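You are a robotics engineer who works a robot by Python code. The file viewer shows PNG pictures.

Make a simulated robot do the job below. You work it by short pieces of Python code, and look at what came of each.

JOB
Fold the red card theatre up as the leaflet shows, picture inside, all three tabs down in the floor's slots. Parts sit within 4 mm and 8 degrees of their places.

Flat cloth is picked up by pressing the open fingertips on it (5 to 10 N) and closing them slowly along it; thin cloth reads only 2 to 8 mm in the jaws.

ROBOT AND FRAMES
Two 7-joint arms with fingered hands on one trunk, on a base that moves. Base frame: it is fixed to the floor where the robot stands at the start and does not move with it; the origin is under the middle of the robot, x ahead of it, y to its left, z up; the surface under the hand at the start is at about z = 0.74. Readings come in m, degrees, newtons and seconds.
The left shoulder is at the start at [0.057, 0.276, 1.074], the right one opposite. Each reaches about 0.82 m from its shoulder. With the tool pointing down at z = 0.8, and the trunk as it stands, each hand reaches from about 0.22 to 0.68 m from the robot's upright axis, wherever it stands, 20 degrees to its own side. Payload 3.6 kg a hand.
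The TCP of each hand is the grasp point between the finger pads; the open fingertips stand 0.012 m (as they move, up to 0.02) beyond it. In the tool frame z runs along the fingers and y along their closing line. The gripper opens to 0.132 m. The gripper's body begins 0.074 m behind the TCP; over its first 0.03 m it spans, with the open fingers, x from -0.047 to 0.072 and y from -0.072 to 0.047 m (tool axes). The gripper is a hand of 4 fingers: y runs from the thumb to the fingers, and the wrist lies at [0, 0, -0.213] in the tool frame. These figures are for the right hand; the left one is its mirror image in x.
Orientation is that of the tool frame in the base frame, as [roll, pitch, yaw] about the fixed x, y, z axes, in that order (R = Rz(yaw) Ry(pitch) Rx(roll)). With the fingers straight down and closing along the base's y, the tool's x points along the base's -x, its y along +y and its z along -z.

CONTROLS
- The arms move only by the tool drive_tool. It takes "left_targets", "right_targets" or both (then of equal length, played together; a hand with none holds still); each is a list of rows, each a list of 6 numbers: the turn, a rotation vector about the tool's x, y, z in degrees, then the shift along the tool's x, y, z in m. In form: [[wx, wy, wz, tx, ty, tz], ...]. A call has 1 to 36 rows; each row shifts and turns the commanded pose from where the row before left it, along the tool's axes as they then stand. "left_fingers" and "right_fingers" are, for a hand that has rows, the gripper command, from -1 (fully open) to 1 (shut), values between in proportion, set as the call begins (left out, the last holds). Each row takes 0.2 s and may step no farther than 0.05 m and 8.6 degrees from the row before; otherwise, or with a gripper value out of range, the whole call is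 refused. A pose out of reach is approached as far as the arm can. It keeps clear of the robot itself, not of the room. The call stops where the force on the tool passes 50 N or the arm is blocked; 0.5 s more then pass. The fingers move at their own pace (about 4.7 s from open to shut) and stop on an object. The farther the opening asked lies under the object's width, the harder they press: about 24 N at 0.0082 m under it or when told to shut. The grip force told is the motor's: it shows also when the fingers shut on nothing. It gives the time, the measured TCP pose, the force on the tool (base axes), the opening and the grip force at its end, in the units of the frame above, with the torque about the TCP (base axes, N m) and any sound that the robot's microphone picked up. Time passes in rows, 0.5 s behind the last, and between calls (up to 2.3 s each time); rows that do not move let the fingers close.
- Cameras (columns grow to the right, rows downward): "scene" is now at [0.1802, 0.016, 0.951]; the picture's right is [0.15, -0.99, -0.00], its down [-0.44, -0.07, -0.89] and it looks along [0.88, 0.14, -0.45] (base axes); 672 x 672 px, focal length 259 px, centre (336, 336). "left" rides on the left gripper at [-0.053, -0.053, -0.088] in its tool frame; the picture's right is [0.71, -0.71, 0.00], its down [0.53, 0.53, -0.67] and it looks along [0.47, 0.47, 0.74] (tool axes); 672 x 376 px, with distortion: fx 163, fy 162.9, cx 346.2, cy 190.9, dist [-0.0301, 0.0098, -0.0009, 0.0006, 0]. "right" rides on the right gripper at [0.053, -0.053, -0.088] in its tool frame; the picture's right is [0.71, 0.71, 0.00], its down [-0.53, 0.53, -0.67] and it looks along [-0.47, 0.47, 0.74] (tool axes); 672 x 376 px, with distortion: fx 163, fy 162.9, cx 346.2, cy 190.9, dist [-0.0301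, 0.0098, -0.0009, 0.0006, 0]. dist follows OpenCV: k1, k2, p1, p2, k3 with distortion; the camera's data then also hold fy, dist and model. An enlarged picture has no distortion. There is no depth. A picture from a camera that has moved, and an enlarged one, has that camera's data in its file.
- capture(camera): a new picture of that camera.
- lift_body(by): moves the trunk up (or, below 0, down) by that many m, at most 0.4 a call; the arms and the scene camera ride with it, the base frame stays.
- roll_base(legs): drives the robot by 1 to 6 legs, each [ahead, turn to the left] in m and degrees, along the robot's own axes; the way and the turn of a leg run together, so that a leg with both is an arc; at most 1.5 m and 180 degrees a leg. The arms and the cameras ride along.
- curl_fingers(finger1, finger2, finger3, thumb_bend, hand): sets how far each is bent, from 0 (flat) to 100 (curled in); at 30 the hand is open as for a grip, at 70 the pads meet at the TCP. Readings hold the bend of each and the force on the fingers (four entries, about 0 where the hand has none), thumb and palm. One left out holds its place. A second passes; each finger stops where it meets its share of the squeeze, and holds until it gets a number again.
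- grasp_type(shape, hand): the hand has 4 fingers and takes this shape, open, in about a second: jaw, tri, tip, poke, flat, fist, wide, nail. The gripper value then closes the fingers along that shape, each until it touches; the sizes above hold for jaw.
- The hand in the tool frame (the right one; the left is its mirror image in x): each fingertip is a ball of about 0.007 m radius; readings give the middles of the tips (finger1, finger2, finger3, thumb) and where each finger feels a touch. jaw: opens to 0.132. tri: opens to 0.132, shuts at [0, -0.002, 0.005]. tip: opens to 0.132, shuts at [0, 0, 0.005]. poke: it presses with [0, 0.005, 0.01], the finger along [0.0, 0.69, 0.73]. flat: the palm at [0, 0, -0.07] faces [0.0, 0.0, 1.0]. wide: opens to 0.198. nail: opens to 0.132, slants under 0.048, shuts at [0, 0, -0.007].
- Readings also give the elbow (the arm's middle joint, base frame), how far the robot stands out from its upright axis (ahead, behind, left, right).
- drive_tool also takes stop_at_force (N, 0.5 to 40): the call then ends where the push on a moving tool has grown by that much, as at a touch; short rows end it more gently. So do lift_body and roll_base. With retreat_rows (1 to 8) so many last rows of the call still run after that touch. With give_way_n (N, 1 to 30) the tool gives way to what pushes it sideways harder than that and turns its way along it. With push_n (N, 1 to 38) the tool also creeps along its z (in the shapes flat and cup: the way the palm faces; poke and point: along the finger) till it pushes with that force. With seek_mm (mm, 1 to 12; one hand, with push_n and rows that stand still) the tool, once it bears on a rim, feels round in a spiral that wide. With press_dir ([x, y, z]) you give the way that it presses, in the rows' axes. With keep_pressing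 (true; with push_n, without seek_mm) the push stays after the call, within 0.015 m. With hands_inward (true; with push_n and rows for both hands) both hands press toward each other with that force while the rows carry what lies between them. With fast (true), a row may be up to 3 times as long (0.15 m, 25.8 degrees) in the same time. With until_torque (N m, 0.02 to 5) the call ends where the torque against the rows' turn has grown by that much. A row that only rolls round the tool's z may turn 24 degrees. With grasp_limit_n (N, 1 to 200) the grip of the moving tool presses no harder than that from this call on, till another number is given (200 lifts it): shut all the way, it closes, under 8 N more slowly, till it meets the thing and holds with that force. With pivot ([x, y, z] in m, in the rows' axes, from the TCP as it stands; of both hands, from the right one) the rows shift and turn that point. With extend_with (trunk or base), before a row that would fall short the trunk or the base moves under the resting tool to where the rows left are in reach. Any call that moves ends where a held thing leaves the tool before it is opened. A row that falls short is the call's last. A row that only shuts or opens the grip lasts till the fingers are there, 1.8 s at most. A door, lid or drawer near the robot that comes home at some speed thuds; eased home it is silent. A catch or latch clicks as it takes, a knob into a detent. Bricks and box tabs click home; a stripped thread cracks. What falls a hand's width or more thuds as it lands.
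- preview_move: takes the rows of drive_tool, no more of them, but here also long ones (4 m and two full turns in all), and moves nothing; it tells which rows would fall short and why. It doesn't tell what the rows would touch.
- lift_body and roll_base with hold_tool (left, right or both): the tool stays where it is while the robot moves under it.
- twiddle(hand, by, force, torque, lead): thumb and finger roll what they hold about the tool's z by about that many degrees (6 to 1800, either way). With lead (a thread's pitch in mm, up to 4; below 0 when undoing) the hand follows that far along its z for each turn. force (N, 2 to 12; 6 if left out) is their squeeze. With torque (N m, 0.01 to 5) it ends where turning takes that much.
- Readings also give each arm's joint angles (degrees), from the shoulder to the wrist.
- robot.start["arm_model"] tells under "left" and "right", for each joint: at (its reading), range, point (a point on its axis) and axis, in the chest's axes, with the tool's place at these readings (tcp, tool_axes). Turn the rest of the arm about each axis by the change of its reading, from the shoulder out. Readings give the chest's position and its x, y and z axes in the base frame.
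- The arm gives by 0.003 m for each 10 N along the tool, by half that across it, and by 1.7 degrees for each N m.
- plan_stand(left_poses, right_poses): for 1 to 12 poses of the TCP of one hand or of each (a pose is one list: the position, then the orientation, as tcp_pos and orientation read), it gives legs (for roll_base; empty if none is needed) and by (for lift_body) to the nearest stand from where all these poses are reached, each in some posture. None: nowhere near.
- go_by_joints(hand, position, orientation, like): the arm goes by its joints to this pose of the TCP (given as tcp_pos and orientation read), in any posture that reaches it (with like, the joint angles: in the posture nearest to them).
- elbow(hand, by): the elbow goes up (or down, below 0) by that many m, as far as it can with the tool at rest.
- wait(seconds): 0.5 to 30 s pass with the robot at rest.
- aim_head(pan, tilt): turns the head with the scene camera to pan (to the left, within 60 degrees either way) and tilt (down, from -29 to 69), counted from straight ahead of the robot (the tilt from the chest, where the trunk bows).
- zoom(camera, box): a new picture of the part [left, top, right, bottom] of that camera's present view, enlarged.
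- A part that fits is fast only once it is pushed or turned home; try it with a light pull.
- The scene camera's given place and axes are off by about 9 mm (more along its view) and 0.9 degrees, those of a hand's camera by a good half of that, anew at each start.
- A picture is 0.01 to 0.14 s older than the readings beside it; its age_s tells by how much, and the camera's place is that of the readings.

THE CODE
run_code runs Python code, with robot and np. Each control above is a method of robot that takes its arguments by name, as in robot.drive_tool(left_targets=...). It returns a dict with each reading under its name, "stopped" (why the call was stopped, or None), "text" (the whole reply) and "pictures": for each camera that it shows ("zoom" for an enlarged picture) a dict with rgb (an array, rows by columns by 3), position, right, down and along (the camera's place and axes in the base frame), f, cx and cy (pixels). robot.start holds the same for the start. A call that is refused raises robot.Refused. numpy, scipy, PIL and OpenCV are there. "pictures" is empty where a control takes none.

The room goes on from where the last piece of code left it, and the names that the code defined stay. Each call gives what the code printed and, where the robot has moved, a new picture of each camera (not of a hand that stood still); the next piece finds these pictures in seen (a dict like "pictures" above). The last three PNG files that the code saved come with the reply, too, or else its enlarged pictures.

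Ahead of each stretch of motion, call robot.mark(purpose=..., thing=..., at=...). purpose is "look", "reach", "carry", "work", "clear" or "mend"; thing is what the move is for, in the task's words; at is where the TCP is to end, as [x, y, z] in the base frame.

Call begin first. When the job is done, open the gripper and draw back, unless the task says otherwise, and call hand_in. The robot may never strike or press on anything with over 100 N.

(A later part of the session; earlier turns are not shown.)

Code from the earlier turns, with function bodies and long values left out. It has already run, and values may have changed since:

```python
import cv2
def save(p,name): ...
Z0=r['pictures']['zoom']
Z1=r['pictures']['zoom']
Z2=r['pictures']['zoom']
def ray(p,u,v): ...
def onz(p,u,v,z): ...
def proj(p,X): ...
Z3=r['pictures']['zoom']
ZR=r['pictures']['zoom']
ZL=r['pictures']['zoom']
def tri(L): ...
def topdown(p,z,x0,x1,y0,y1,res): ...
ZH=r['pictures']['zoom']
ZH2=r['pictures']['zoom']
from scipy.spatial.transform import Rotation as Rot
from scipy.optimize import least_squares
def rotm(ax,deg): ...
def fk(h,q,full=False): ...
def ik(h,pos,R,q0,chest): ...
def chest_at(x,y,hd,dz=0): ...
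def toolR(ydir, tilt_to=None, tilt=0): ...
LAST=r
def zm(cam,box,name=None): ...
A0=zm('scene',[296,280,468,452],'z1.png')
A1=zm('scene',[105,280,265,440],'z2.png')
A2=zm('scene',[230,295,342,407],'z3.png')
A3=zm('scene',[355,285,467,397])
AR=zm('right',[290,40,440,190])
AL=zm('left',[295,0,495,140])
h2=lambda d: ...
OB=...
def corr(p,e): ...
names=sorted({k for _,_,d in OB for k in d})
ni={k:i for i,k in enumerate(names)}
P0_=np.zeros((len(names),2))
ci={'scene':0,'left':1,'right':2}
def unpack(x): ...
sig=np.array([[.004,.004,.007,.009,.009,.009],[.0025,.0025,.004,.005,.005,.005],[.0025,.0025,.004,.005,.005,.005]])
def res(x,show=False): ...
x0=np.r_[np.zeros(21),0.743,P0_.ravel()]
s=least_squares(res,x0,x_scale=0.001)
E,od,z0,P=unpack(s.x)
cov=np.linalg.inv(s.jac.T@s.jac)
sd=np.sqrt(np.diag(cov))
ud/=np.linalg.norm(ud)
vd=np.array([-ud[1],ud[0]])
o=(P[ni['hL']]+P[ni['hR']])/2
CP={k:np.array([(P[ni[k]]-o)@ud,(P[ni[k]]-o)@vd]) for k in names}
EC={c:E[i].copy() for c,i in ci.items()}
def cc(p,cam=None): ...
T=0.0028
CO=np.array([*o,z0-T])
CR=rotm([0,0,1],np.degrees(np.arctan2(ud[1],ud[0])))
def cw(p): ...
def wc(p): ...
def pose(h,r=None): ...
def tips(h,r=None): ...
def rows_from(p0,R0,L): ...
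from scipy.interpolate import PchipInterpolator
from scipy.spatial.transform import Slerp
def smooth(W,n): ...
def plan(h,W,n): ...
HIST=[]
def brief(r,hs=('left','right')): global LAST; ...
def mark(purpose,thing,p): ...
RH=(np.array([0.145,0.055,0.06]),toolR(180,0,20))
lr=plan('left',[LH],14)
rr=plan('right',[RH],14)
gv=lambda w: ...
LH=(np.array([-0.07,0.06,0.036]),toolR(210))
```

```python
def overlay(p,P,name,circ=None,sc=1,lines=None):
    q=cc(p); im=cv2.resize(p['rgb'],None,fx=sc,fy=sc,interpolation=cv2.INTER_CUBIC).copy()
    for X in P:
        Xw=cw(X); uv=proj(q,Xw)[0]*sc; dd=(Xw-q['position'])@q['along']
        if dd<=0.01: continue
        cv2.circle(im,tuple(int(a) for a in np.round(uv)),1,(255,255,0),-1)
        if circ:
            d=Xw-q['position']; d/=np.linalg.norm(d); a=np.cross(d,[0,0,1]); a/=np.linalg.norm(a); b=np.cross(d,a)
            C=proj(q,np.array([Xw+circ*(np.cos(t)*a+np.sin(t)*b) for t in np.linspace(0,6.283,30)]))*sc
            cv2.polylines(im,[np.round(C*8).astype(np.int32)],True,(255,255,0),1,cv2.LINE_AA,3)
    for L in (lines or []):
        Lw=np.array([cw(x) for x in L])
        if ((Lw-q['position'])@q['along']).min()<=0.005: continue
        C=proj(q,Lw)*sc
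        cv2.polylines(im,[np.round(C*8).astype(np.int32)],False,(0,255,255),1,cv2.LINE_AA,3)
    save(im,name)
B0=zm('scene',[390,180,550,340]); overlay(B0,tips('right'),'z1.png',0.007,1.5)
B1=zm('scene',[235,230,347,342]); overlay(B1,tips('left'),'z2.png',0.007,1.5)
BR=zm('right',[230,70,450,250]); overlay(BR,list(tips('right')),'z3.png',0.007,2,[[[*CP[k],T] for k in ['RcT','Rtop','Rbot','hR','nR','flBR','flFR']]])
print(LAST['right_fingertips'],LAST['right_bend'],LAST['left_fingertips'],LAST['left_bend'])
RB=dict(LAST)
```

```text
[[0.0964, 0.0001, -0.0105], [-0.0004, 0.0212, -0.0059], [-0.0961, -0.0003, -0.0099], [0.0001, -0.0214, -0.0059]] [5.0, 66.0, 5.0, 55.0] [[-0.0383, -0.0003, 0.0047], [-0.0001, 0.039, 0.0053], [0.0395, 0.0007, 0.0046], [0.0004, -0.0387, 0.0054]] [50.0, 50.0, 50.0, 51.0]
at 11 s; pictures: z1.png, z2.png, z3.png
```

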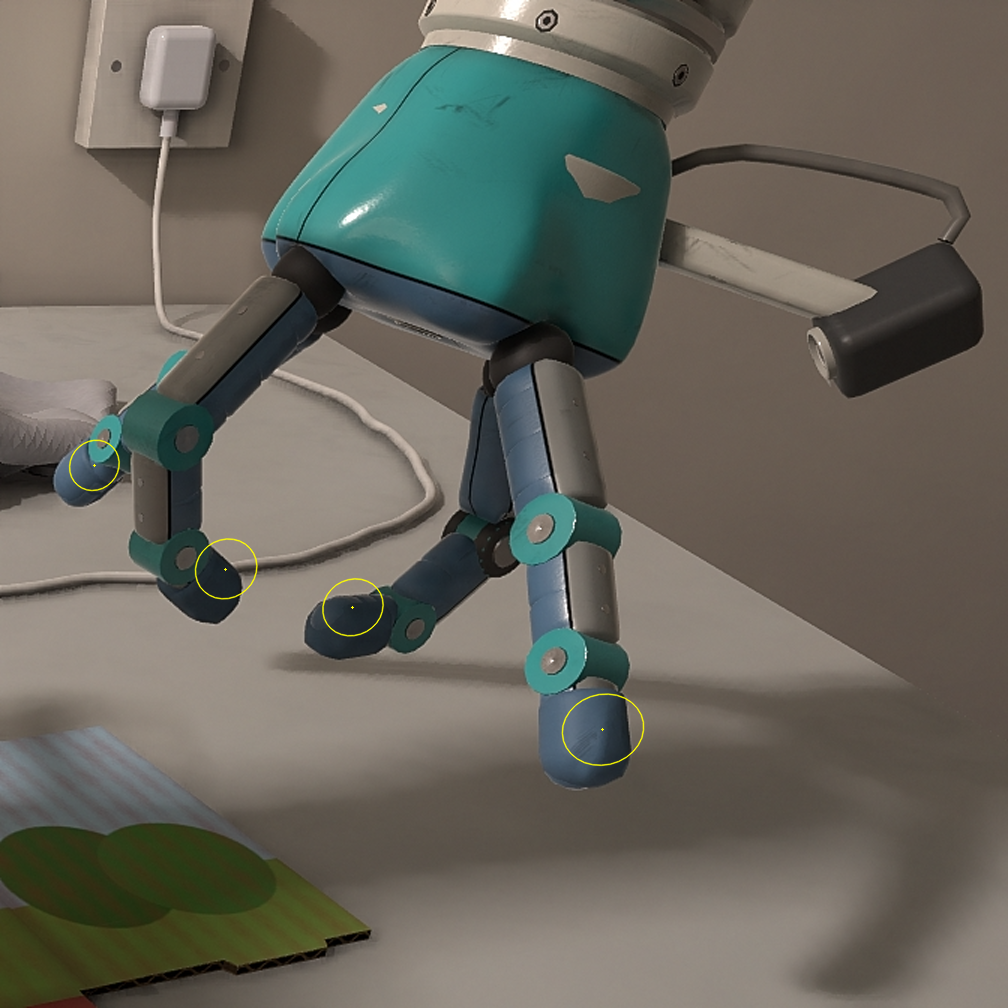

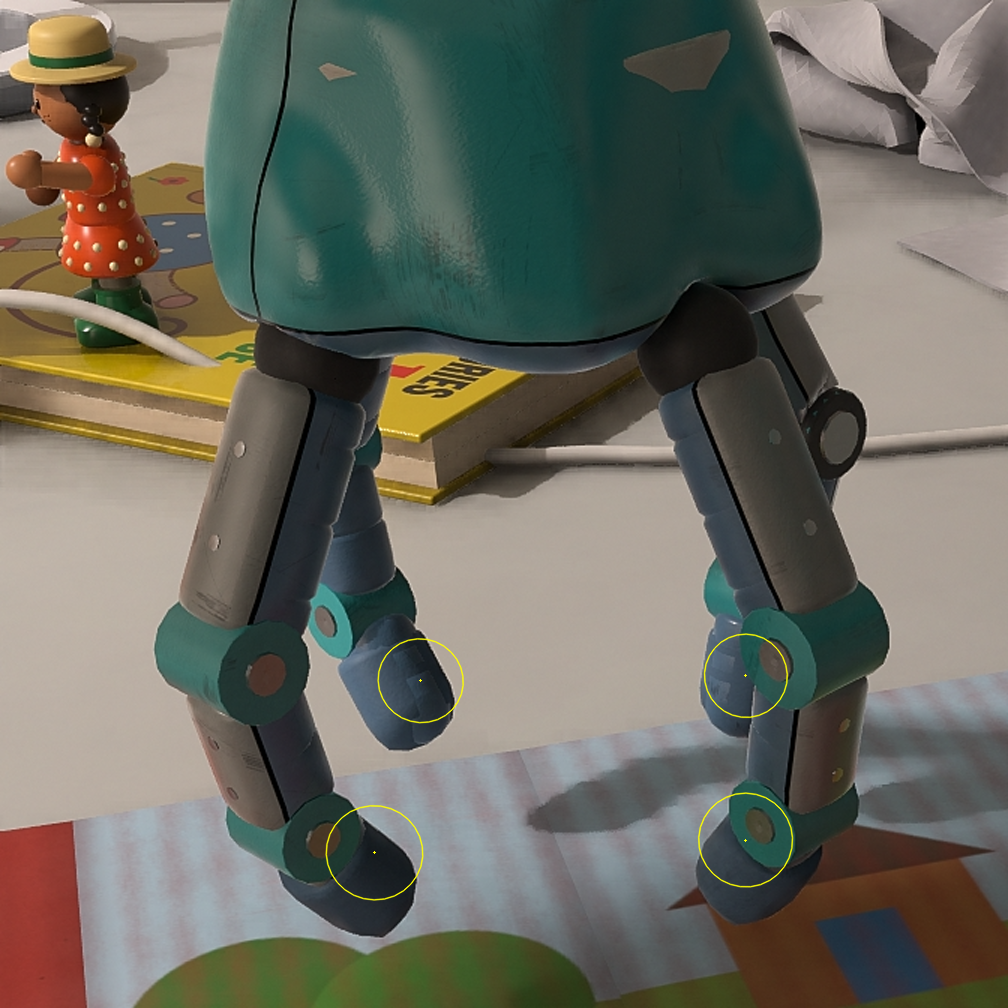

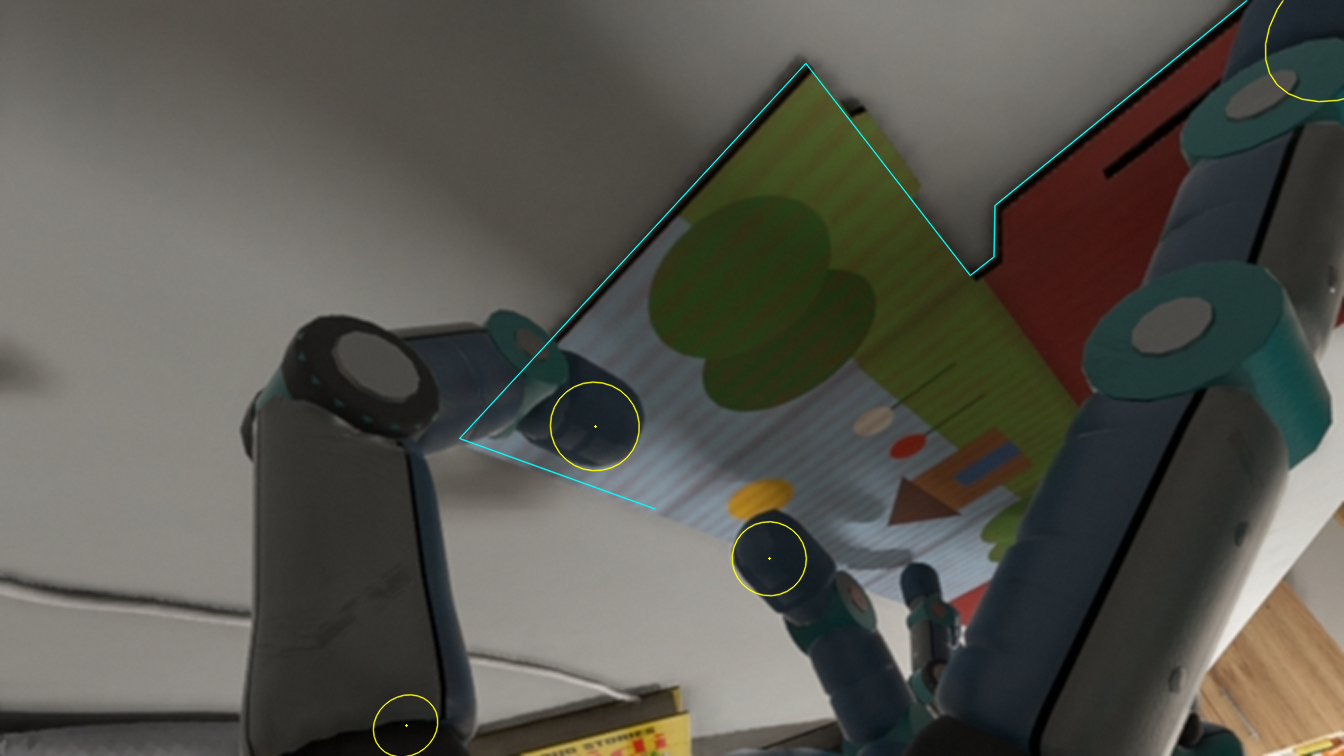

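```python
BL=zm('left',[60,0,672,260])
mark('reach','back wall of the card theatre, to hold it down',[-0.07,0.06,0.019])
r=brief(robot.drive_tool(left_targets=[[0,0,0,0,0,0.004]]*3+[[0,0,0,0,0,0.002]]*8,stop_at_force=3),['left'])
TL=dict(LAST)
r=brief(robot.drive_tool(left_targets=[[0]*6]*4,push_n=15,keep_pressing=True),['left'])
```

```text
t 12.7 stopped stopped in row 8 (left hand): the force on the tool changed by as much as was asked; the commanded pose now lies on the row's line, as far along as the tool got ["left joints allow a turn about the tool's z of: [200.0, -140.0]", "stopped in row 8 (left hand): the force on the tool changed by as much as was asked; the commanded pose now lies on the row's line, as far along as the tool got"]
  left tcp [-70.   61.6  20.6] z [-0.  0. -1.] F [-0.2  0.6  1.6] w 0.0646 0.0 ff [0.7, 0.2, 0.5, 0.0, 0.2, 0.1] q [81.8, 32.5, -80.2, 86.3, -96.6, 79.6, 33.0]
    tips [[-89.9, 96.6, 15.9], [-103.9, 42.2, 15.3], [-50.9, 27.1, 15.9], [-36.3, 80.6, 15.1]]
     {'left_touch': [[-0.0404, -0.0015, 0.0132], None, [0.0394, -0.001, 0.0127], None], "left joints allow a turn about the tool's z of": [200.0, -140.0]}
t 14.0 stopped None ["left joints allow a turn about the tool's z of: [200.0, -140.0]"]
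  left tcp [-69.9  61.7  20.2] z [-0.  0. -1.] F [-3.7  0.3 15.2] w 0.0661 0.1 ff [6.0, 2.8, 6.3, 0.0, 0.7, 0.0] q [81.8, 32.3, -80.2, 85.9, -96.6, 79.6, 32.8]
    tips [[-89.7, 96.6, 15.5], [-104.6, 41.3, 14.7], [-50.8, 27.1, 15.5], [-35.6, 81.9, 15.1]]
     {'left_mean force': [-1.42, 1.9, 12.61], 'left_still pressing with': 15, 'left_touch': [[-0.0405, -0.0002, 0.0123], [0.0004, 0.0398, 0.0131], [0.0411, -0.0004, 0.0124], [0.0009, -0.0426, 0.0117]], "left joints allow a turn about the tool's z of": [200.0, -140.0]}
at 14 s; pictures: scene, left, 039_zoom.png
```

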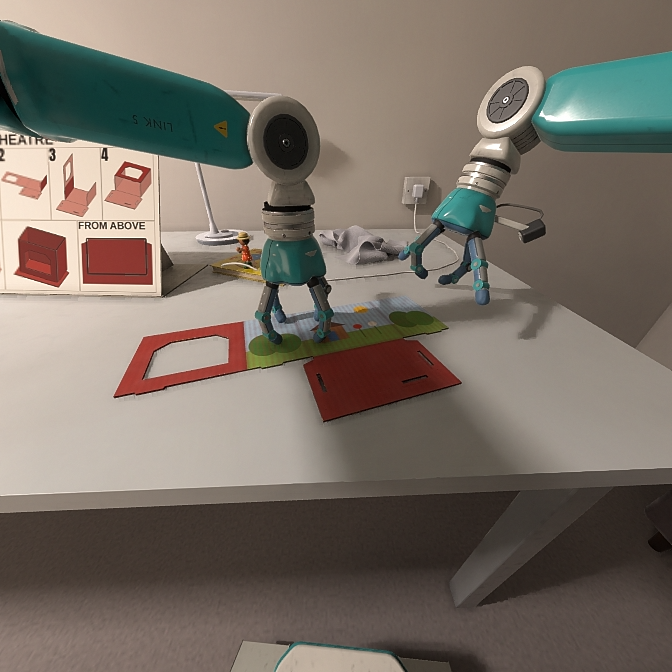

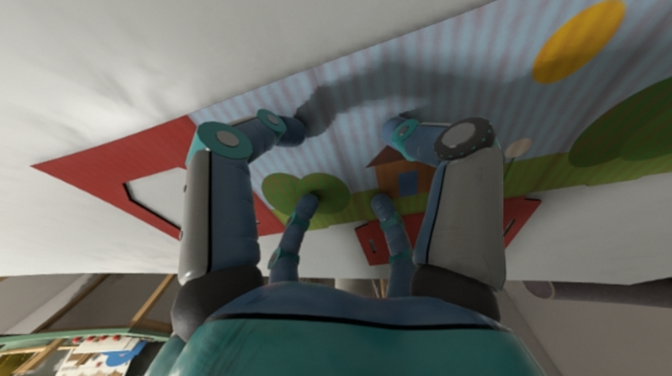

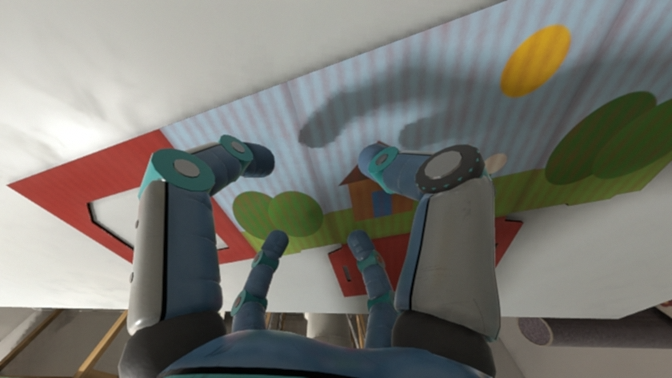

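```python
def wtips(h,r):
    R=Rot.from_euler('xyz',r[h+'_orientation'],degrees=True).as_matrix(); return np.array(r[h+'_tcp_pos'])+np.array(r[h+'_fingertips'])@R.T
FT=[(B1,wtips('left',RB),np.array([[408,706],[366,888],[745,875],[742,697]])/1.5,4),
    (B0,wtips('right',RB),np.array([[584,752],[211,592],[80,481],[335,629]])/1.5,3),
    (BR,wtips('right',RB)[[1,3]],np.array([[771,549],[599,421]])/2,3)]
OB2=OB+[(BR,1,h2({'Rbot':(810,74),'Rtop':(466,441),'sun':(761,498),'fl1':(908,446),'fl2':(873,420),'flBR':(1003,210),'roof':(905,478),'roofR':(888,525)})),
 (BL,1,{'Ftop':(7.5,184.5),'FcT':(159,130),'roof':(357,166.5),'roofL':(339,186),'sun':(537,60)})]
def res2(x,show=False):
    E,od,z0,P=unpack(x); out=[]
    for p,s,d in OB2:
        X=np.array([[*P[ni[k]],z0] for k in d])
        if s==0: X=(rotm([0,0,1],np.degrees(od[2]))@X.T).T+[od[0],od[1],0]
        e=(proj(corr(p,E[ci[p['cam']]]),X)-np.array(list(d.values())))
        if show: print(p['cam'],s,np.abs(e).max().round(2),e.std().round(2))
        out.append(e.ravel()/((0.5 if p['cam']=='scene' else 2.5) if s else 6.0))
    for p,X,uv,sg in FT:
        e=proj(corr(p,E[ci[p['cam']]]),X)-uv; out.append(e.ravel()/sg)
        if show: print('tips',e.round(1).tolist())
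    return np.r_[np.concatenate(out),(E/sig/[1,1,1.6,1,1,1]).ravel(),od/[.004,.004,.004],(z0-0.743)/0.0004]
s=least_squares(res2,s.x,x_scale=0.001); res2(s.x,True)
E,od,z0,P=unpack(s.x); print(E,od,z0)
ud=P[ni['Rbot']]-P[ni['Fbot']]+P[ni['Rtop']]-P[ni['Ftop']]; ud/=np.linalg.norm(ud); vd=np.array([-ud[1],ud[0]]); o=(P[ni['hL']]+P[ni['hR']])/2
print(o,np.degrees(np.arctan2(vd[1],vd[0])))
CP={k:np.array([(P[ni[k]]-o)@ud,(P[ni[k]]-o)@vd]) for k in names}
print({k:np.round(CP[k]*1000,1).tolist() for k in names})
EC={c:E[i].copy() for c,i in ci.items()}
for t in (0.002,0.0025,0.003): print(t,proj(cc(A1),[*P[ni['Fbot']],z0-t]),proj(cc(A3),[*P[ni['flFR']],z0-t]),proj(cc(A3),[*P[ni['Rbot']],z0-t]))
cr=lambda p,x,y:cv2.resize(p['rgb'][y-15:y+15,x-15:x+15],None,fx=12,fy=12,interpolation=cv2.INTER_NEAREST)
save(np.hstack([cr(A1,35,495),cr(A3,635,590),cr(A3,555,260)]),'z1.png')
```

```text
scene 1 0.77 0.26
scene 1 0.55 0.12
scene 1 1.01 0.2
scene 1 0.34 0.11
right 1 1.85 0.71
left 1 1.7 0.75
scene 0 1.86 0.63
scene 0 2.11 1.15
scene 0 4.41 1.5
right 0 2.82 1.29
left 0 2.88 0.85
right 1 24.89 8.96
left 1 21.73 9.58
tips [[2.4, -1.8], [-0.4, -7.1], [-7.1, -6.1], [-4.6, 1.6]]
tips [[0.3, 1.6], [1.9, -1.6], [2.8, 1.2], [3.0, -1.0]]
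tips [[-1.7, 0.4], [0.9, 0.4]]
[[-0.0023 -0.003  -0.0204 -0.0141  0.002  -0.0006]
 [ 0.006   0.0012  0.0076 -0.0151 -0.0156 -0.0047]
 [ 0.0003  0.0039 -0.0122 -0.002   0.001   0.0025]] [-0.0007 -0.0007  0.0004] 0.7434628319510319
[0.6161 0.1055] 37.81523651609982
{'Fbot': [-289.2, 0.7], 'FcB': [-150.0, 0.4], 'FcT': [-149.2, 122.2], 'Ftop': [-288.3, 122.7], 'LcT': [-69.2, 122.3], 'Rbot': [147.9, 0.1], 'RcT': [72.7, 122.5], 'Rtop': [148.6, 123.3], 'fl1': [17.0, 49.2], 'fl2': [42.4, 49.4], 'flBL': [-83.0, -13.4], 'flBR': [83.0, -13.4], 'flFL': [-83.7, -103.3], 'flFR': [82.4, -103.9], 'hL': [-67.3, 0.0], 'hR': [67.3, -0.0], 'nL': [-67.8, -7.5], 'nR': [67.3, -7.1], 'roof': [-27.6, 82.9], 'roofL': [-56.9, 60.2], 'roofR': [1.5, 60.2], 'sF1': [18.0, -79.0], 'sF2': [51.6, -79.1], 'sF3': [51.7, -83.2], 'sF4': [18.0, -83.2], 'sL1': [-72.5, -35.0], 'sL2': [-68.2, -35.1], 'sL3': [-68.6, -67.0], 'sL4': [-72.8, -66.9], 'sR1': [68.1, -35.5], 'sR2': [72.3, -35.5], 'sR3': [71.9, -67.3], 'sR4': [67.8, -67.2], 'sun': [44.2, 99.1], 'tF1': [-269.0, 0.3], 'tF2': [-267.3, -2.7], 'tF3': [-240.4, -3.1], 'tF4': [-239.0, -0.3], 'tL1': [-133.8, 0.2], 'tL2': [-132.1, -3.0], 'tL3': [-107.4, -3.1], 'tL4': [-106.2, 0.3], 'tR1': [105.7, -0.0], 'tR2': [107.4, -3.0], 'tR3': [132.7, -3.0], 'tR4': [134.4, 0.2], 'w1': [-267.2, 21.0], 'w2': [-267.2, 80.2], 'w3': [-248.1, 95.9], 'w4': [-189.0, 95.6], 'w5': [-171.5, 80.7], 'w6': [-171.8, 20.7]}
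0.002 [[ 32.7419 497.9274]] [[636.1254 594.3245]] [[558.0227 262.6611]]
0.0025 [[ 33.6713 499.2802]] [[635.4231 596.2143]] [[557.5503 264.3108]]
0.003 [[ 34.5989 500.6304]] [[634.722  598.1006]] [[557.0785 265.9581]]
at 14 s; pictures: z1.png
```

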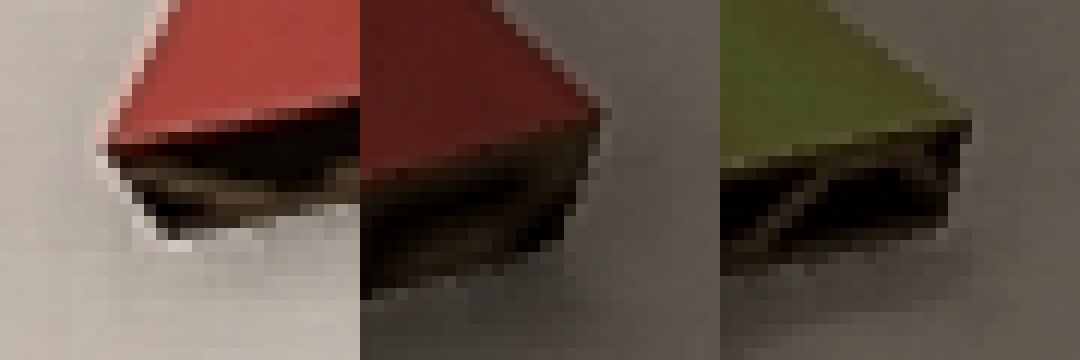

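```python
OB2=OB+[(BR,1,h2({'Rbot':(810,74),'Rtop':(466,441),'sun':(761,498),'fl1':(908,446),'fl2':(873,420),'flBR':(1003,210),'roofR':(905,478),'roof':(888,525)})),
 (BL,1,{'Ftop':(7.5,184.5),'FcT':(159,130),'roofL':(339,186),'sun':(535,61)})]
def res3(x,show=False):
    E,od,z0,P=unpack(x); g=lambda k:P[ni[k]]
    ud=g('Rbot')-g('Fbot'); ud/=np.linalg.norm(ud); vd=np.array([-ud[1],ud[0]])
    c=[(g(a)-g(b))@ud for a,b in [('Fbot','Ftop'),('FcB','FcT'),('Rbot','Rtop'),('flBL','flFL'),('flBR','flFR')]]+[(g(a)-g(b))@vd for a,b in [('Ftop','Rtop'),('flFL','flFR')]]
    return np.r_[res2(x,show),np.array(c)/0.0002]
s=least_squares(res3,s.x,x_scale=0.001); res3(s.x,True)
E,od,z0,P=unpack(s.x); print(E,od,z0)
ud=P[ni['Rbot']]-P[ni['Fbot']]+P[ni['Rtop']]-P[ni['Ftop']]; ud/=np.linalg.norm(ud); vd=np.array([-ud[1],ud[0]]); o=(P[ni['hL']]+P[ni['hR']])/2
print(o,np.degrees(np.arctan2(vd[1],vd[0])))
CP={k:np.array([(P[ni[k]]-o)@ud,(P[ni[k]]-o)@vd]) for k in names}
print({k:np.round(CP[k]*1000,1).tolist() for k in names})
EC={c:E[i].copy() for c,i in ci.items()}
T=0.0027
CO=np.array([*o,z0-T]); CR=rotm([0,0,1],np.degrees(np.arctan2(ud[1],ud[0])))
# thumb joints in the tool frame
Rr=Rot.from_euler('xyz',RB['right_orientation'],degrees=True).as_matrix(); pr=np.array(RB['right_tcp_pos'])
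def intool(p,u,v,xo):
    o_,d=ray(cc(p),u,v); o_=Rr.T@(o_-pr); d=Rr.T@d; return (o_+d*(xo-o_[0])/d[0])*1000
for n,(u,v),xo in [('th dip',(413,629),.008),('th pip',(502,552),.009),('th tip low',(312,648),0),('th tip',(304,630),0),('th bottom',(345,658),0),('f2 dip',(184,558),.008),('f2 pip',(186,440),.009),('f2 tip',(218,623),0),('f2 tip2',(240,600),0)]:
    print(n,intool(B0,u/1.5,v/1.5,xo))
```

```text
scene 1 0.53 0.2
scene 1 0.52 0.11
scene 1 0.33 0.11
scene 1 0.39 0.11
right 1 1.68 0.73
left 1 1.64 0.64
scene 0 1.25 0.5
scene 0 2.01 1.16
scene 0 3.5 1.28
right 0 2.97 1.14
left 0 1.85 0.79
right 1 2.24 1.11
left 1 2.4 1.57
tips [[2.8, 0.0], [-0.4, -5.1], [-7.7, -4.7], [-4.7, 2.9]]
tips [[-0.0, 1.0], [1.6, -2.0], [3.2, 0.8], [3.2, -1.7]]
tips [[-1.2, 0.4], [1.1, 0.1]]
[[-0.0007 -0.0035 -0.0207 -0.0148 -0.0021  0.0016]
 [ 0.0015  0.0041  0.0067 -0.0101 -0.011   0.0011]
 [ 0.0002  0.004  -0.0117 -0.002   0.0005  0.003 ]] [-0.0002 -0.      0.0002] 0.7432537881853926
[0.6166 0.1056] 37.58236200356033
{'Fbot': [-290.7, 0.3], 'FcB': [-150.3, 0.2], 'FcT': [-150.3, 122.8], 'Ftop': [-290.7, 123.5], 'LcT': [-70.0, 122.8], 'Rbot': [147.6, 0.3], 'RcT': [72.0, 122.8], 'Rtop': [147.6, 123.5], 'fl1': [16.8, 49.3], 'fl2': [42.2, 49.5], 'flBL': [-83.0, -13.6], 'flBR': [83.0, -13.4], 'flFL': [-83.1, -103.9], 'flFR': [82.9, -103.9], 'hL': [-67.3, -0.1], 'hR': [67.3, 0.1], 'nL': [-67.7, -7.6], 'nR': [67.4, -7.1], 'roof': [-27.8, 83.7], 'roofL': [-57.3, 60.3], 'roofR': [1.1, 59.9], 'sF1': [18.5, -79.2], 'sF2': [52.0, -79.2], 'sF3': [52.2, -83.3], 'sF4': [18.6, -83.4], 'sL1': [-72.3, -35.2], 'sL2': [-68.0, -35.4], 'sL3': [-68.2, -67.4], 'sL4': [-72.4, -67.3], 'sR1': [68.3, -35.4], 'sR2': [72.5, -35.5], 'sR3': [72.3, -67.3], 'sR4': [68.1, -67.3], 'sun': [43.3, 98.8], 'tF1': [-270.3, -0.0],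 'tF2': [-268.6, -3.0], 'tF3': [-241.4, -3.4], 'tF4': [-240.0, -0.5], 'tL1': [-134.1, 0.1], 'tL2': [-132.4, -3.2], 'tL3': [-107.5, -3.3], 'tL4': [-106.4, 0.1], 'tR1': [105.6, 0.1], 'tR2': [107.3, -2.9], 'tR3': [132.5, -2.8], 'tR4': [134.1, 0.4], 'w1': [-268.6, 20.9], 'w2': [-269.0, 80.6], 'w3': [-249.9, 96.5], 'w4': [-190.2, 96.1], 'w5': [-172.5, 81.0], 'w6': [-172.5, 20.7]}
th dip [  8.     -36.2496 -11.5239]
th pip [  9.     -49.3865 -35.339 ]
th tip low [  0.     -16.4743   1.0991]
th tip [  0.     -11.1316  -2.6117]
th bottom [  0.     -28.3993   1.2654]
f2 dip [  8.      40.7251 -11.9969]
f2 pip [  9.      55.5833 -36.1315]
f2 tip [ 0.     15.4169  1.4488]
f2 tip2 [ 0.     12.3852 -5.2472]
at 14 s; pictures: none, as the robot has not moved
```

```python
HW=0.0703; SL=0.0800; SR=0.0773; FL_=0.1404; HH=0.1233
def frames(a):
    # a: dict of R,L,F,B angles; gives (Rm,t) for each panel taking flat coordinates to the card frame
    def hinge(ax,p,deg): Rm=rotm(ax,deg); p=np.array(p); return Rm,p-Rm@p
    def comp(A,B): return A[0]@B[0],A[0]@B[1]+A[1]
    G=(rotm([0,0,1],a.get('yaw',0)),np.array([a.get('du',0),a.get('dv',0),a.get('dw',0)]))
    B=comp(G,hinge([1,0,0],[0,-T/2,T/2],a.get('B',0)))
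    Rr=comp(B,hinge([0,-1,0],[HW,0,T/2],a.get('R',0)))
    L=comp(B,hinge([0,1,0],[-HW,0,T/2],a.get('L',0)))
    F=comp(L,hinge([0,1,0],[-HW-SL,0,T/2],a.get('F',0)))
    return {'G':G,'B':B,'R':Rr,'L':L,'F':F}
def mp(a,panel,k,w=None):
    Rm,t=frames(a)[panel]; uv=CP[k] if isinstance(k,str) else k
    return Rm@np.array([uv[0],uv[1],T if w is None else w])+t
CP['RcB']=np.array([HW,0]);CP['LcB']=np.array([-HW,0]);CP['RcT']=np.array([HW,HH]);CP['LcT']=np.array([-HW,HH])
OUT={'G':[['hL','nL','flBL','flFL','flFR','flBR','nR','hR'],['sL1','sL2','sL3','sL4','sL1'],['sR1','sR2','sR3','sR4','sR1'],['sF1','sF2','sF3','sF4','sF1']],
'B':[['LcB','LcT','RcT','RcB']],'R':[['RcT','Rtop','Rbot','tR4','tR3','tR2','tR1','RcB']],'L':[['LcT','FcT','FcB','tL1','tL2','tL3','tL4','LcB']],
'F':[['FcT','Ftop','Fbot','tF1','tF2','tF3','tF4','FcB'],['w1','w2','w3','w4','w5','w6','w1']]}
def model_lines(a,w=None): return [[mp(a,pn,k,T if pn=='G' else w) for k in L] for pn in OUT for L in OUT[pn]]
ST={}
C0=zm('scene',[296,280,468,452]); overlay(C0,[],'z1.png',None,2,model_lines(ST))
Rn=toolR(180,0,9); th=np.array(LAST['right_fingertips'][3])
pn=np.array([0.164,0.055,0.016])-Rn@th
print(pn)
mark('reach','right side wall of the card theatre',pn-[0,0,0.008])
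r=brief(robot.drive_tool(right_targets=plan('right',[(pn,Rn)],7)),['right'])
```

```text
[0.1419 0.0551 0.0135]
t 16.5 stopped None ["right joints allow a turn about the tool's z of: [240.0, -100.0]"]
  right tcp [142.9  56.   15. ] z [-0.16  0.   -0.99] F [-0.3 -0.5  0.2] w 0.0284 0.1 ff [0.0, 0.1, 0.1, 0.0, 0.0, 0.1] q [74.5, 28.9, -64.1, 62.8, 83.3, -83.2, -67.0]
    tips [[144.1, -40.4, 25.3], [122.9, 56.4, 24.3], [145.1, 152.1, 24.9], [164.9, 55.8, 17.4]]
     {"right joints allow a turn about the tool's z of": [240.0, -100.0]}
at 17 s; pictures: scene, right, z1.png
```

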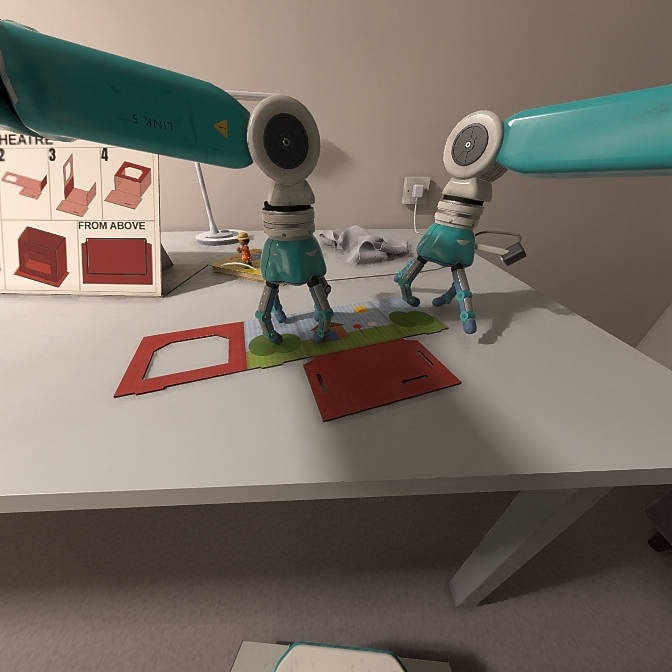

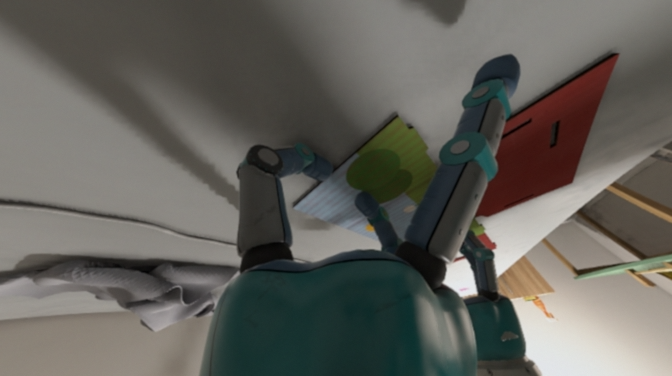

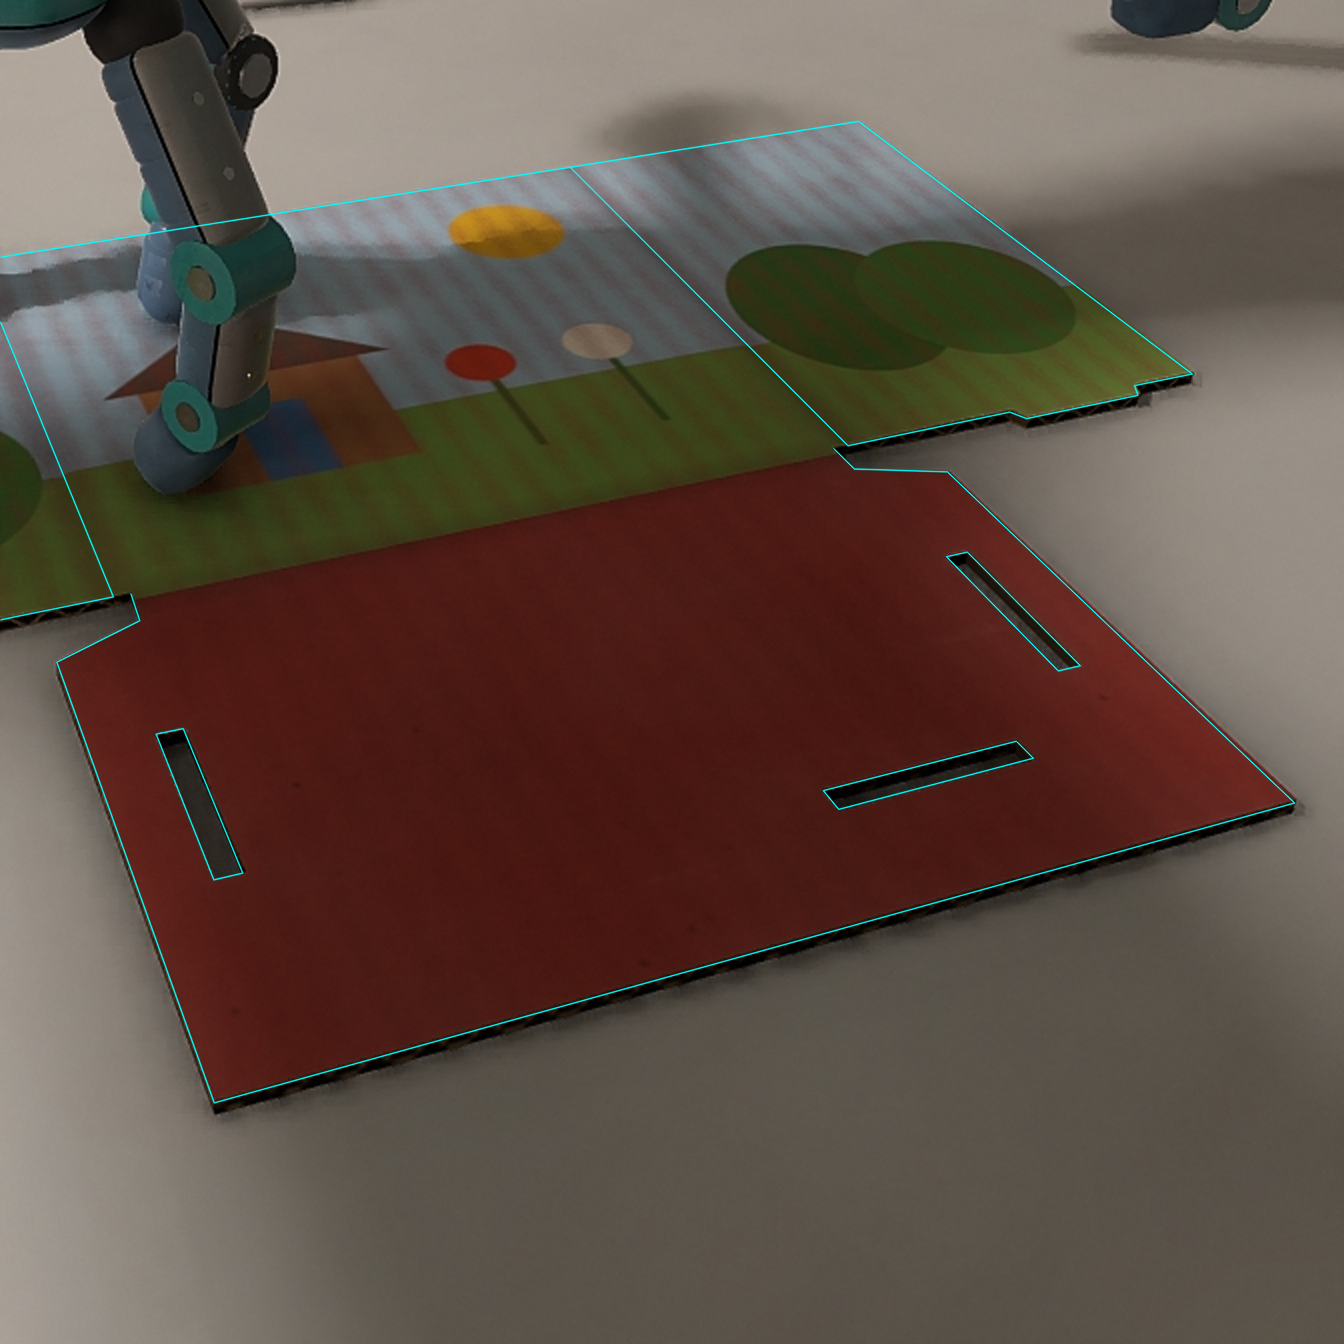

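```python
def lin(h,d,n):
    p,R=pose(h); t=R.T@np.array(d,float)/n; return [[0,0,0,*[float(a) for a in t]]]*n
def tdir(h,d):
    p,R=pose(h); t=R.T@np.array(d,float); return [float(a) for a in t/np.linalg.norm(t)]
def touch(h,r=None):
    r=r or LAST; p,R=pose(h,r)
    return [None if t is None else np.round((p+R@np.array(t))*1000,1).tolist() for t in r.get(h+'_touch',[])]
r=brief(robot.drive_tool(right_targets=lin('right',[-0.002,0,-0.012],9),stop_at_force=2.0),['right']); print(touch('right'))
C0=zm('scene',[385,250,497,362]); overlay(C0,tips('right'),'z1.png',0.007,1.5)
C1=zm('right',[260,100,400,240],'z2.png')
```

```text
t 19.1 stopped stopped in row 9 (right hand): the force on the tool changed by as much as was asked; the commanded pose now lies on the row's line, as far along as the tool got ["right joints allow a turn about the tool's z of: [240.0, -100.0]", "stopped in row 9 (right hand): the force on the tool changed by as much as was asked; the commanded pose now lies on the row's line, as far along as the tool got"]
  right tcp [141.4  57.2   2.4] z [-0.16  0.   -0.99] F [ 0.2 -0.4  0.5] w 0.0286 0.1 ff [0.0, 0.1, 0.0, 0.1, 0.7, 0.0] q [73.7, 28.0, -64.4, 61.6, 82.6, -82.2, -67.6]
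    tips [[142.7, -39.2, 12.7], [121.4, 57.7, 11.7], [143.6, 153.3, 12.3], [163.5, 57.1, 5.8]]
     {'right_touch': [None, None, None, [0.0001, -0.0215, -0.0004]], "right joints allow a turn about the tool's z of": [240.0, -100.0]}
[None, None, None, [162.7, 57.1, -0.6]]
at 19 s; pictures: scene, right, z1.png, z2.png
```

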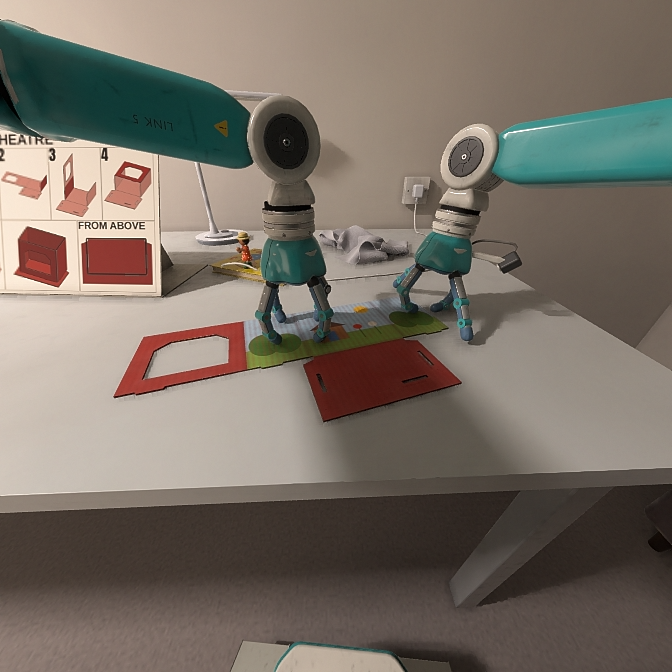

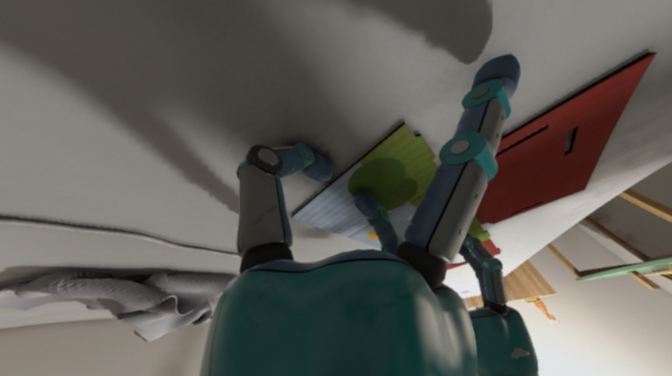

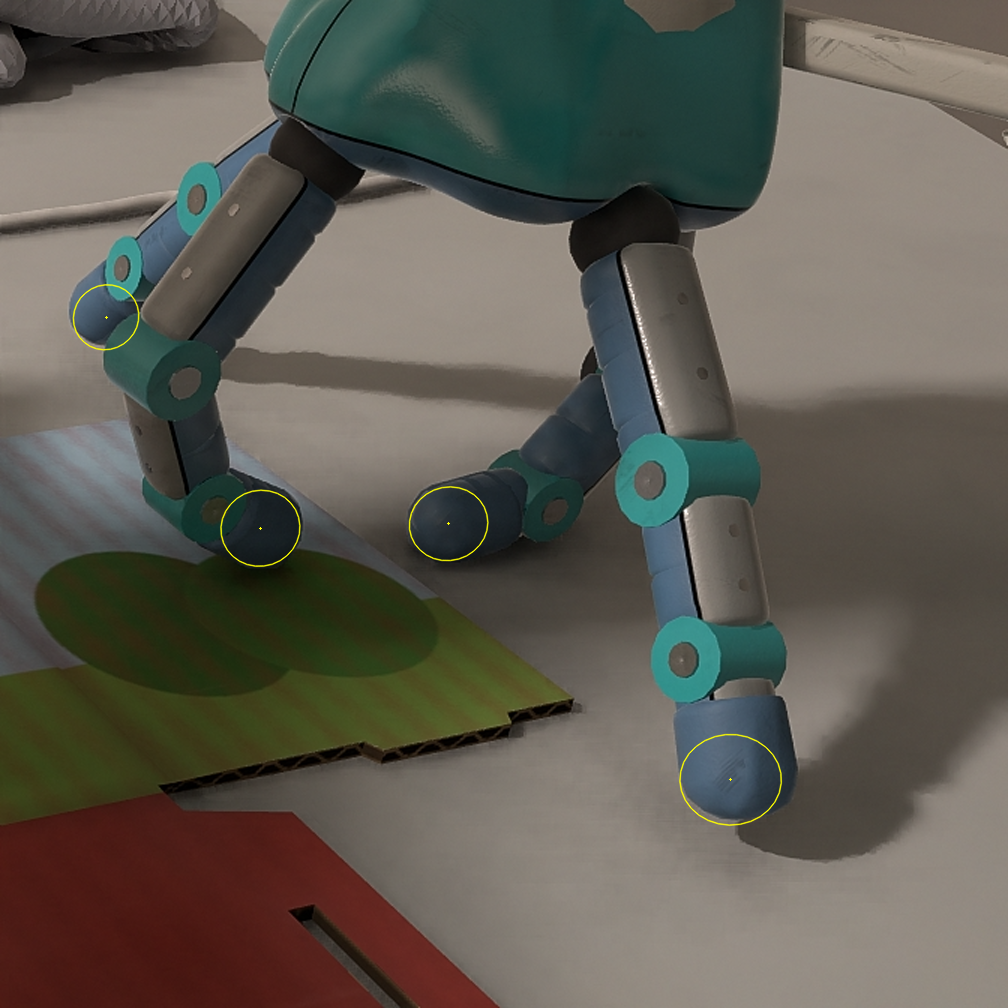

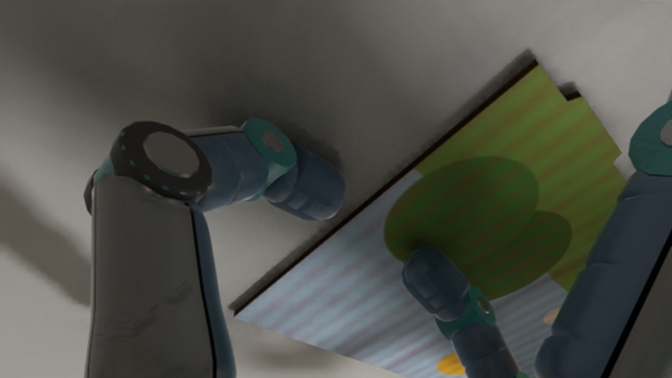

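```python
mark('work','right side wall of the card theatre',[0.129,0.057,0.002])
r=brief(robot.drive_tool(right_targets=lin('right',[-0.012,0,0],10),push_n=2,press_dir=tdir('right',[0,0,-1]),stop_at_force=6)); print(touch('right'))
C0=zm('scene',[385,270,465,350]); overlay(C0,tips('right'),'z1.png',0.007,1.5)
C1=zm('right',[260,100,400,240],'z2.png')
```

```text
t 21.6 stopped None ["right joints allow a turn about the tool's z of: [240.0, -100.0]"]
  left tcp [-71.4  62.9  15. ] z [-0.  0. -1.] F [-3.8  0.4 15.2] w 0.0659 0.1 ff [4.1, 0.9, 10.1, 0.0, 0.0, 0.1] q [81.8, 32.3, -80.2, 85.9, -96.5, 79.6, 32.8]
    tips [[-91.2, 97.9, 10.4], [-106.1, 42.6, 9.6], [-51.5, 27.7, 9.3], [-36.8, 82.7, 10.3]]
     {'left_still pressing with': 15, 'left_touch': [[-0.0402, 0.0005, 0.013], [-0.0004, 0.0399, 0.0135], [0.039, -0.0004, 0.0139], None]}
  right tcp [130.8  56.9   3.1] z [-0.16  0.   -0.99] F [ 1.6 -0.4  3.5] w 0.0286 0.0 ff [0.0, 0.0, 0.0, 0.0, 4.0, 0.1] q [73.9, 27.1, -64.5, 62.2, 82.1, -82.3, -66.0]
    tips [[132.2, -39.6, 13.5], [110.8, 57.3, 12.4], [132.8, 152.9, 12.9], [152.3, 57.1, 5.7]]
     {'right_touch': [None, None, None, [0.0003, -0.0187, -0.0003]], "right joints allow a turn about the tool's z of": [240.0, -100.0]}
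[None, None, None, [149.3, 56.5, 0.5]]
at 22 s; pictures: scene, right, z1.png, z2.png
```

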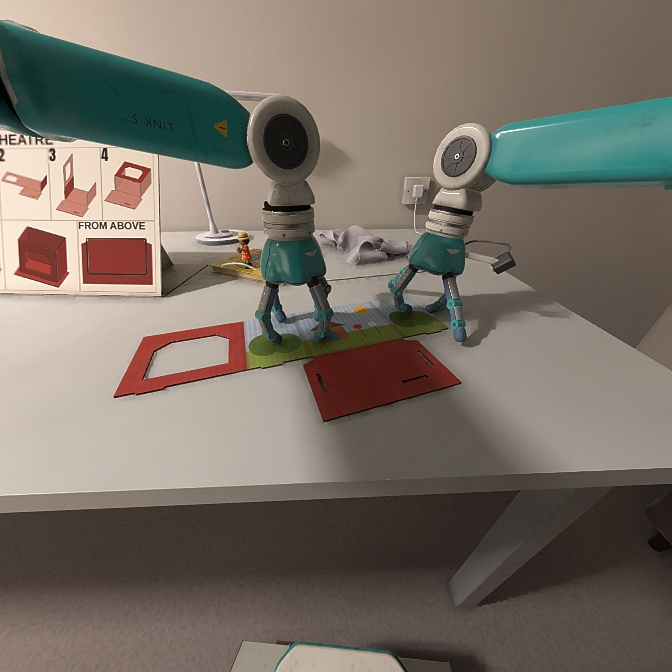

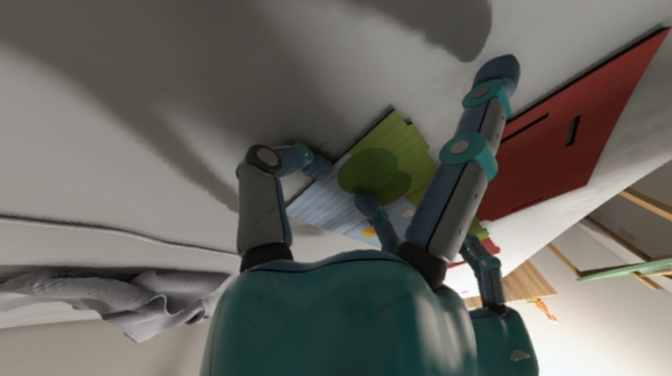

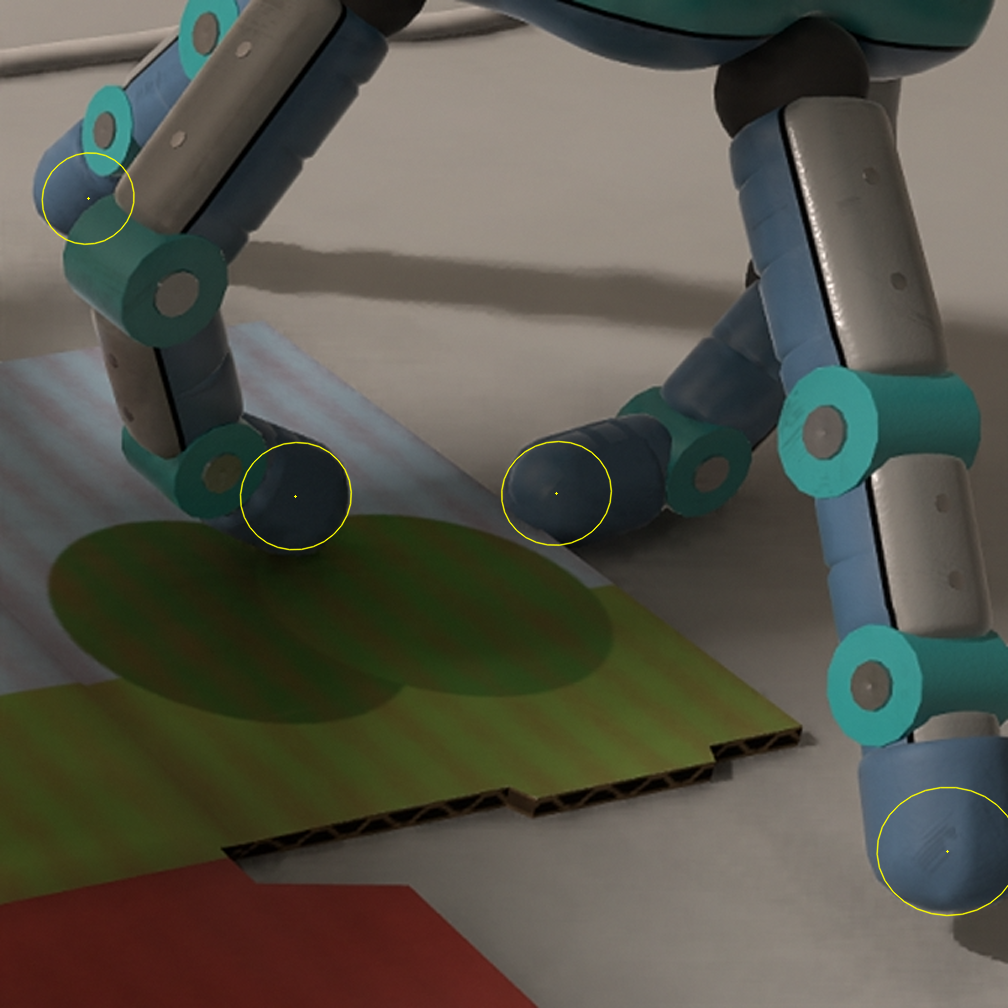

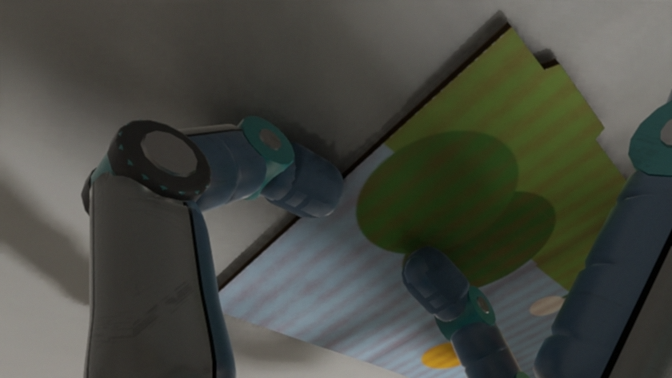

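```python
def fit(obs,free,a0=None,show=True):
    a=dict(ST if a0 is None else a0); sc={'du':1e-3,'dv':1e-3,'dw':1e-3}
    def mk(x):
        b=dict(a)
        for k,v in zip(free,x): b[k]=v*sc.get(k,1)
        return b
    def f(x):
        b=mk(x); return np.concatenate([proj(cc(p),cw(mp(b,pn,k,w)))[0]-np.array(uv) for p,pn,k,w,uv in obs])
    s=least_squares(f,[a.get(k,0)/sc.get(k,1) for k in free])
    if show: print({k:round(float(v),2) for k,v in zip(free,s.x)},'res',np.round(s.fun,1).tolist())
    return mk(s.x)
q=lambda x,y,s=1.5:((x+0.5)/s,(y+0.5)/s)
a=fit([(C0,'R','Rbot',T,q(802,726)),(C0,'G','hR',T,q(222,850)),(C0,'G','flBR',T,q(408,886)),(C0,'G','nR',T,q(256,883)),(C0,'R','tR2',T,q(535,799))],['R','du','dv'])
overlay(C0,[],'z1.png',None,1.5,model_lines(dict(a,R=0)))
```

```text
{'R': 0.34, 'du': 0.11, 'dv': -0.37} res [0.2, -0.1, 0.6, -0.5, -0.9, 0.7, 0.3, -0.4, -0.3, 0.3]
at 22 s; pictures: z1.png
```

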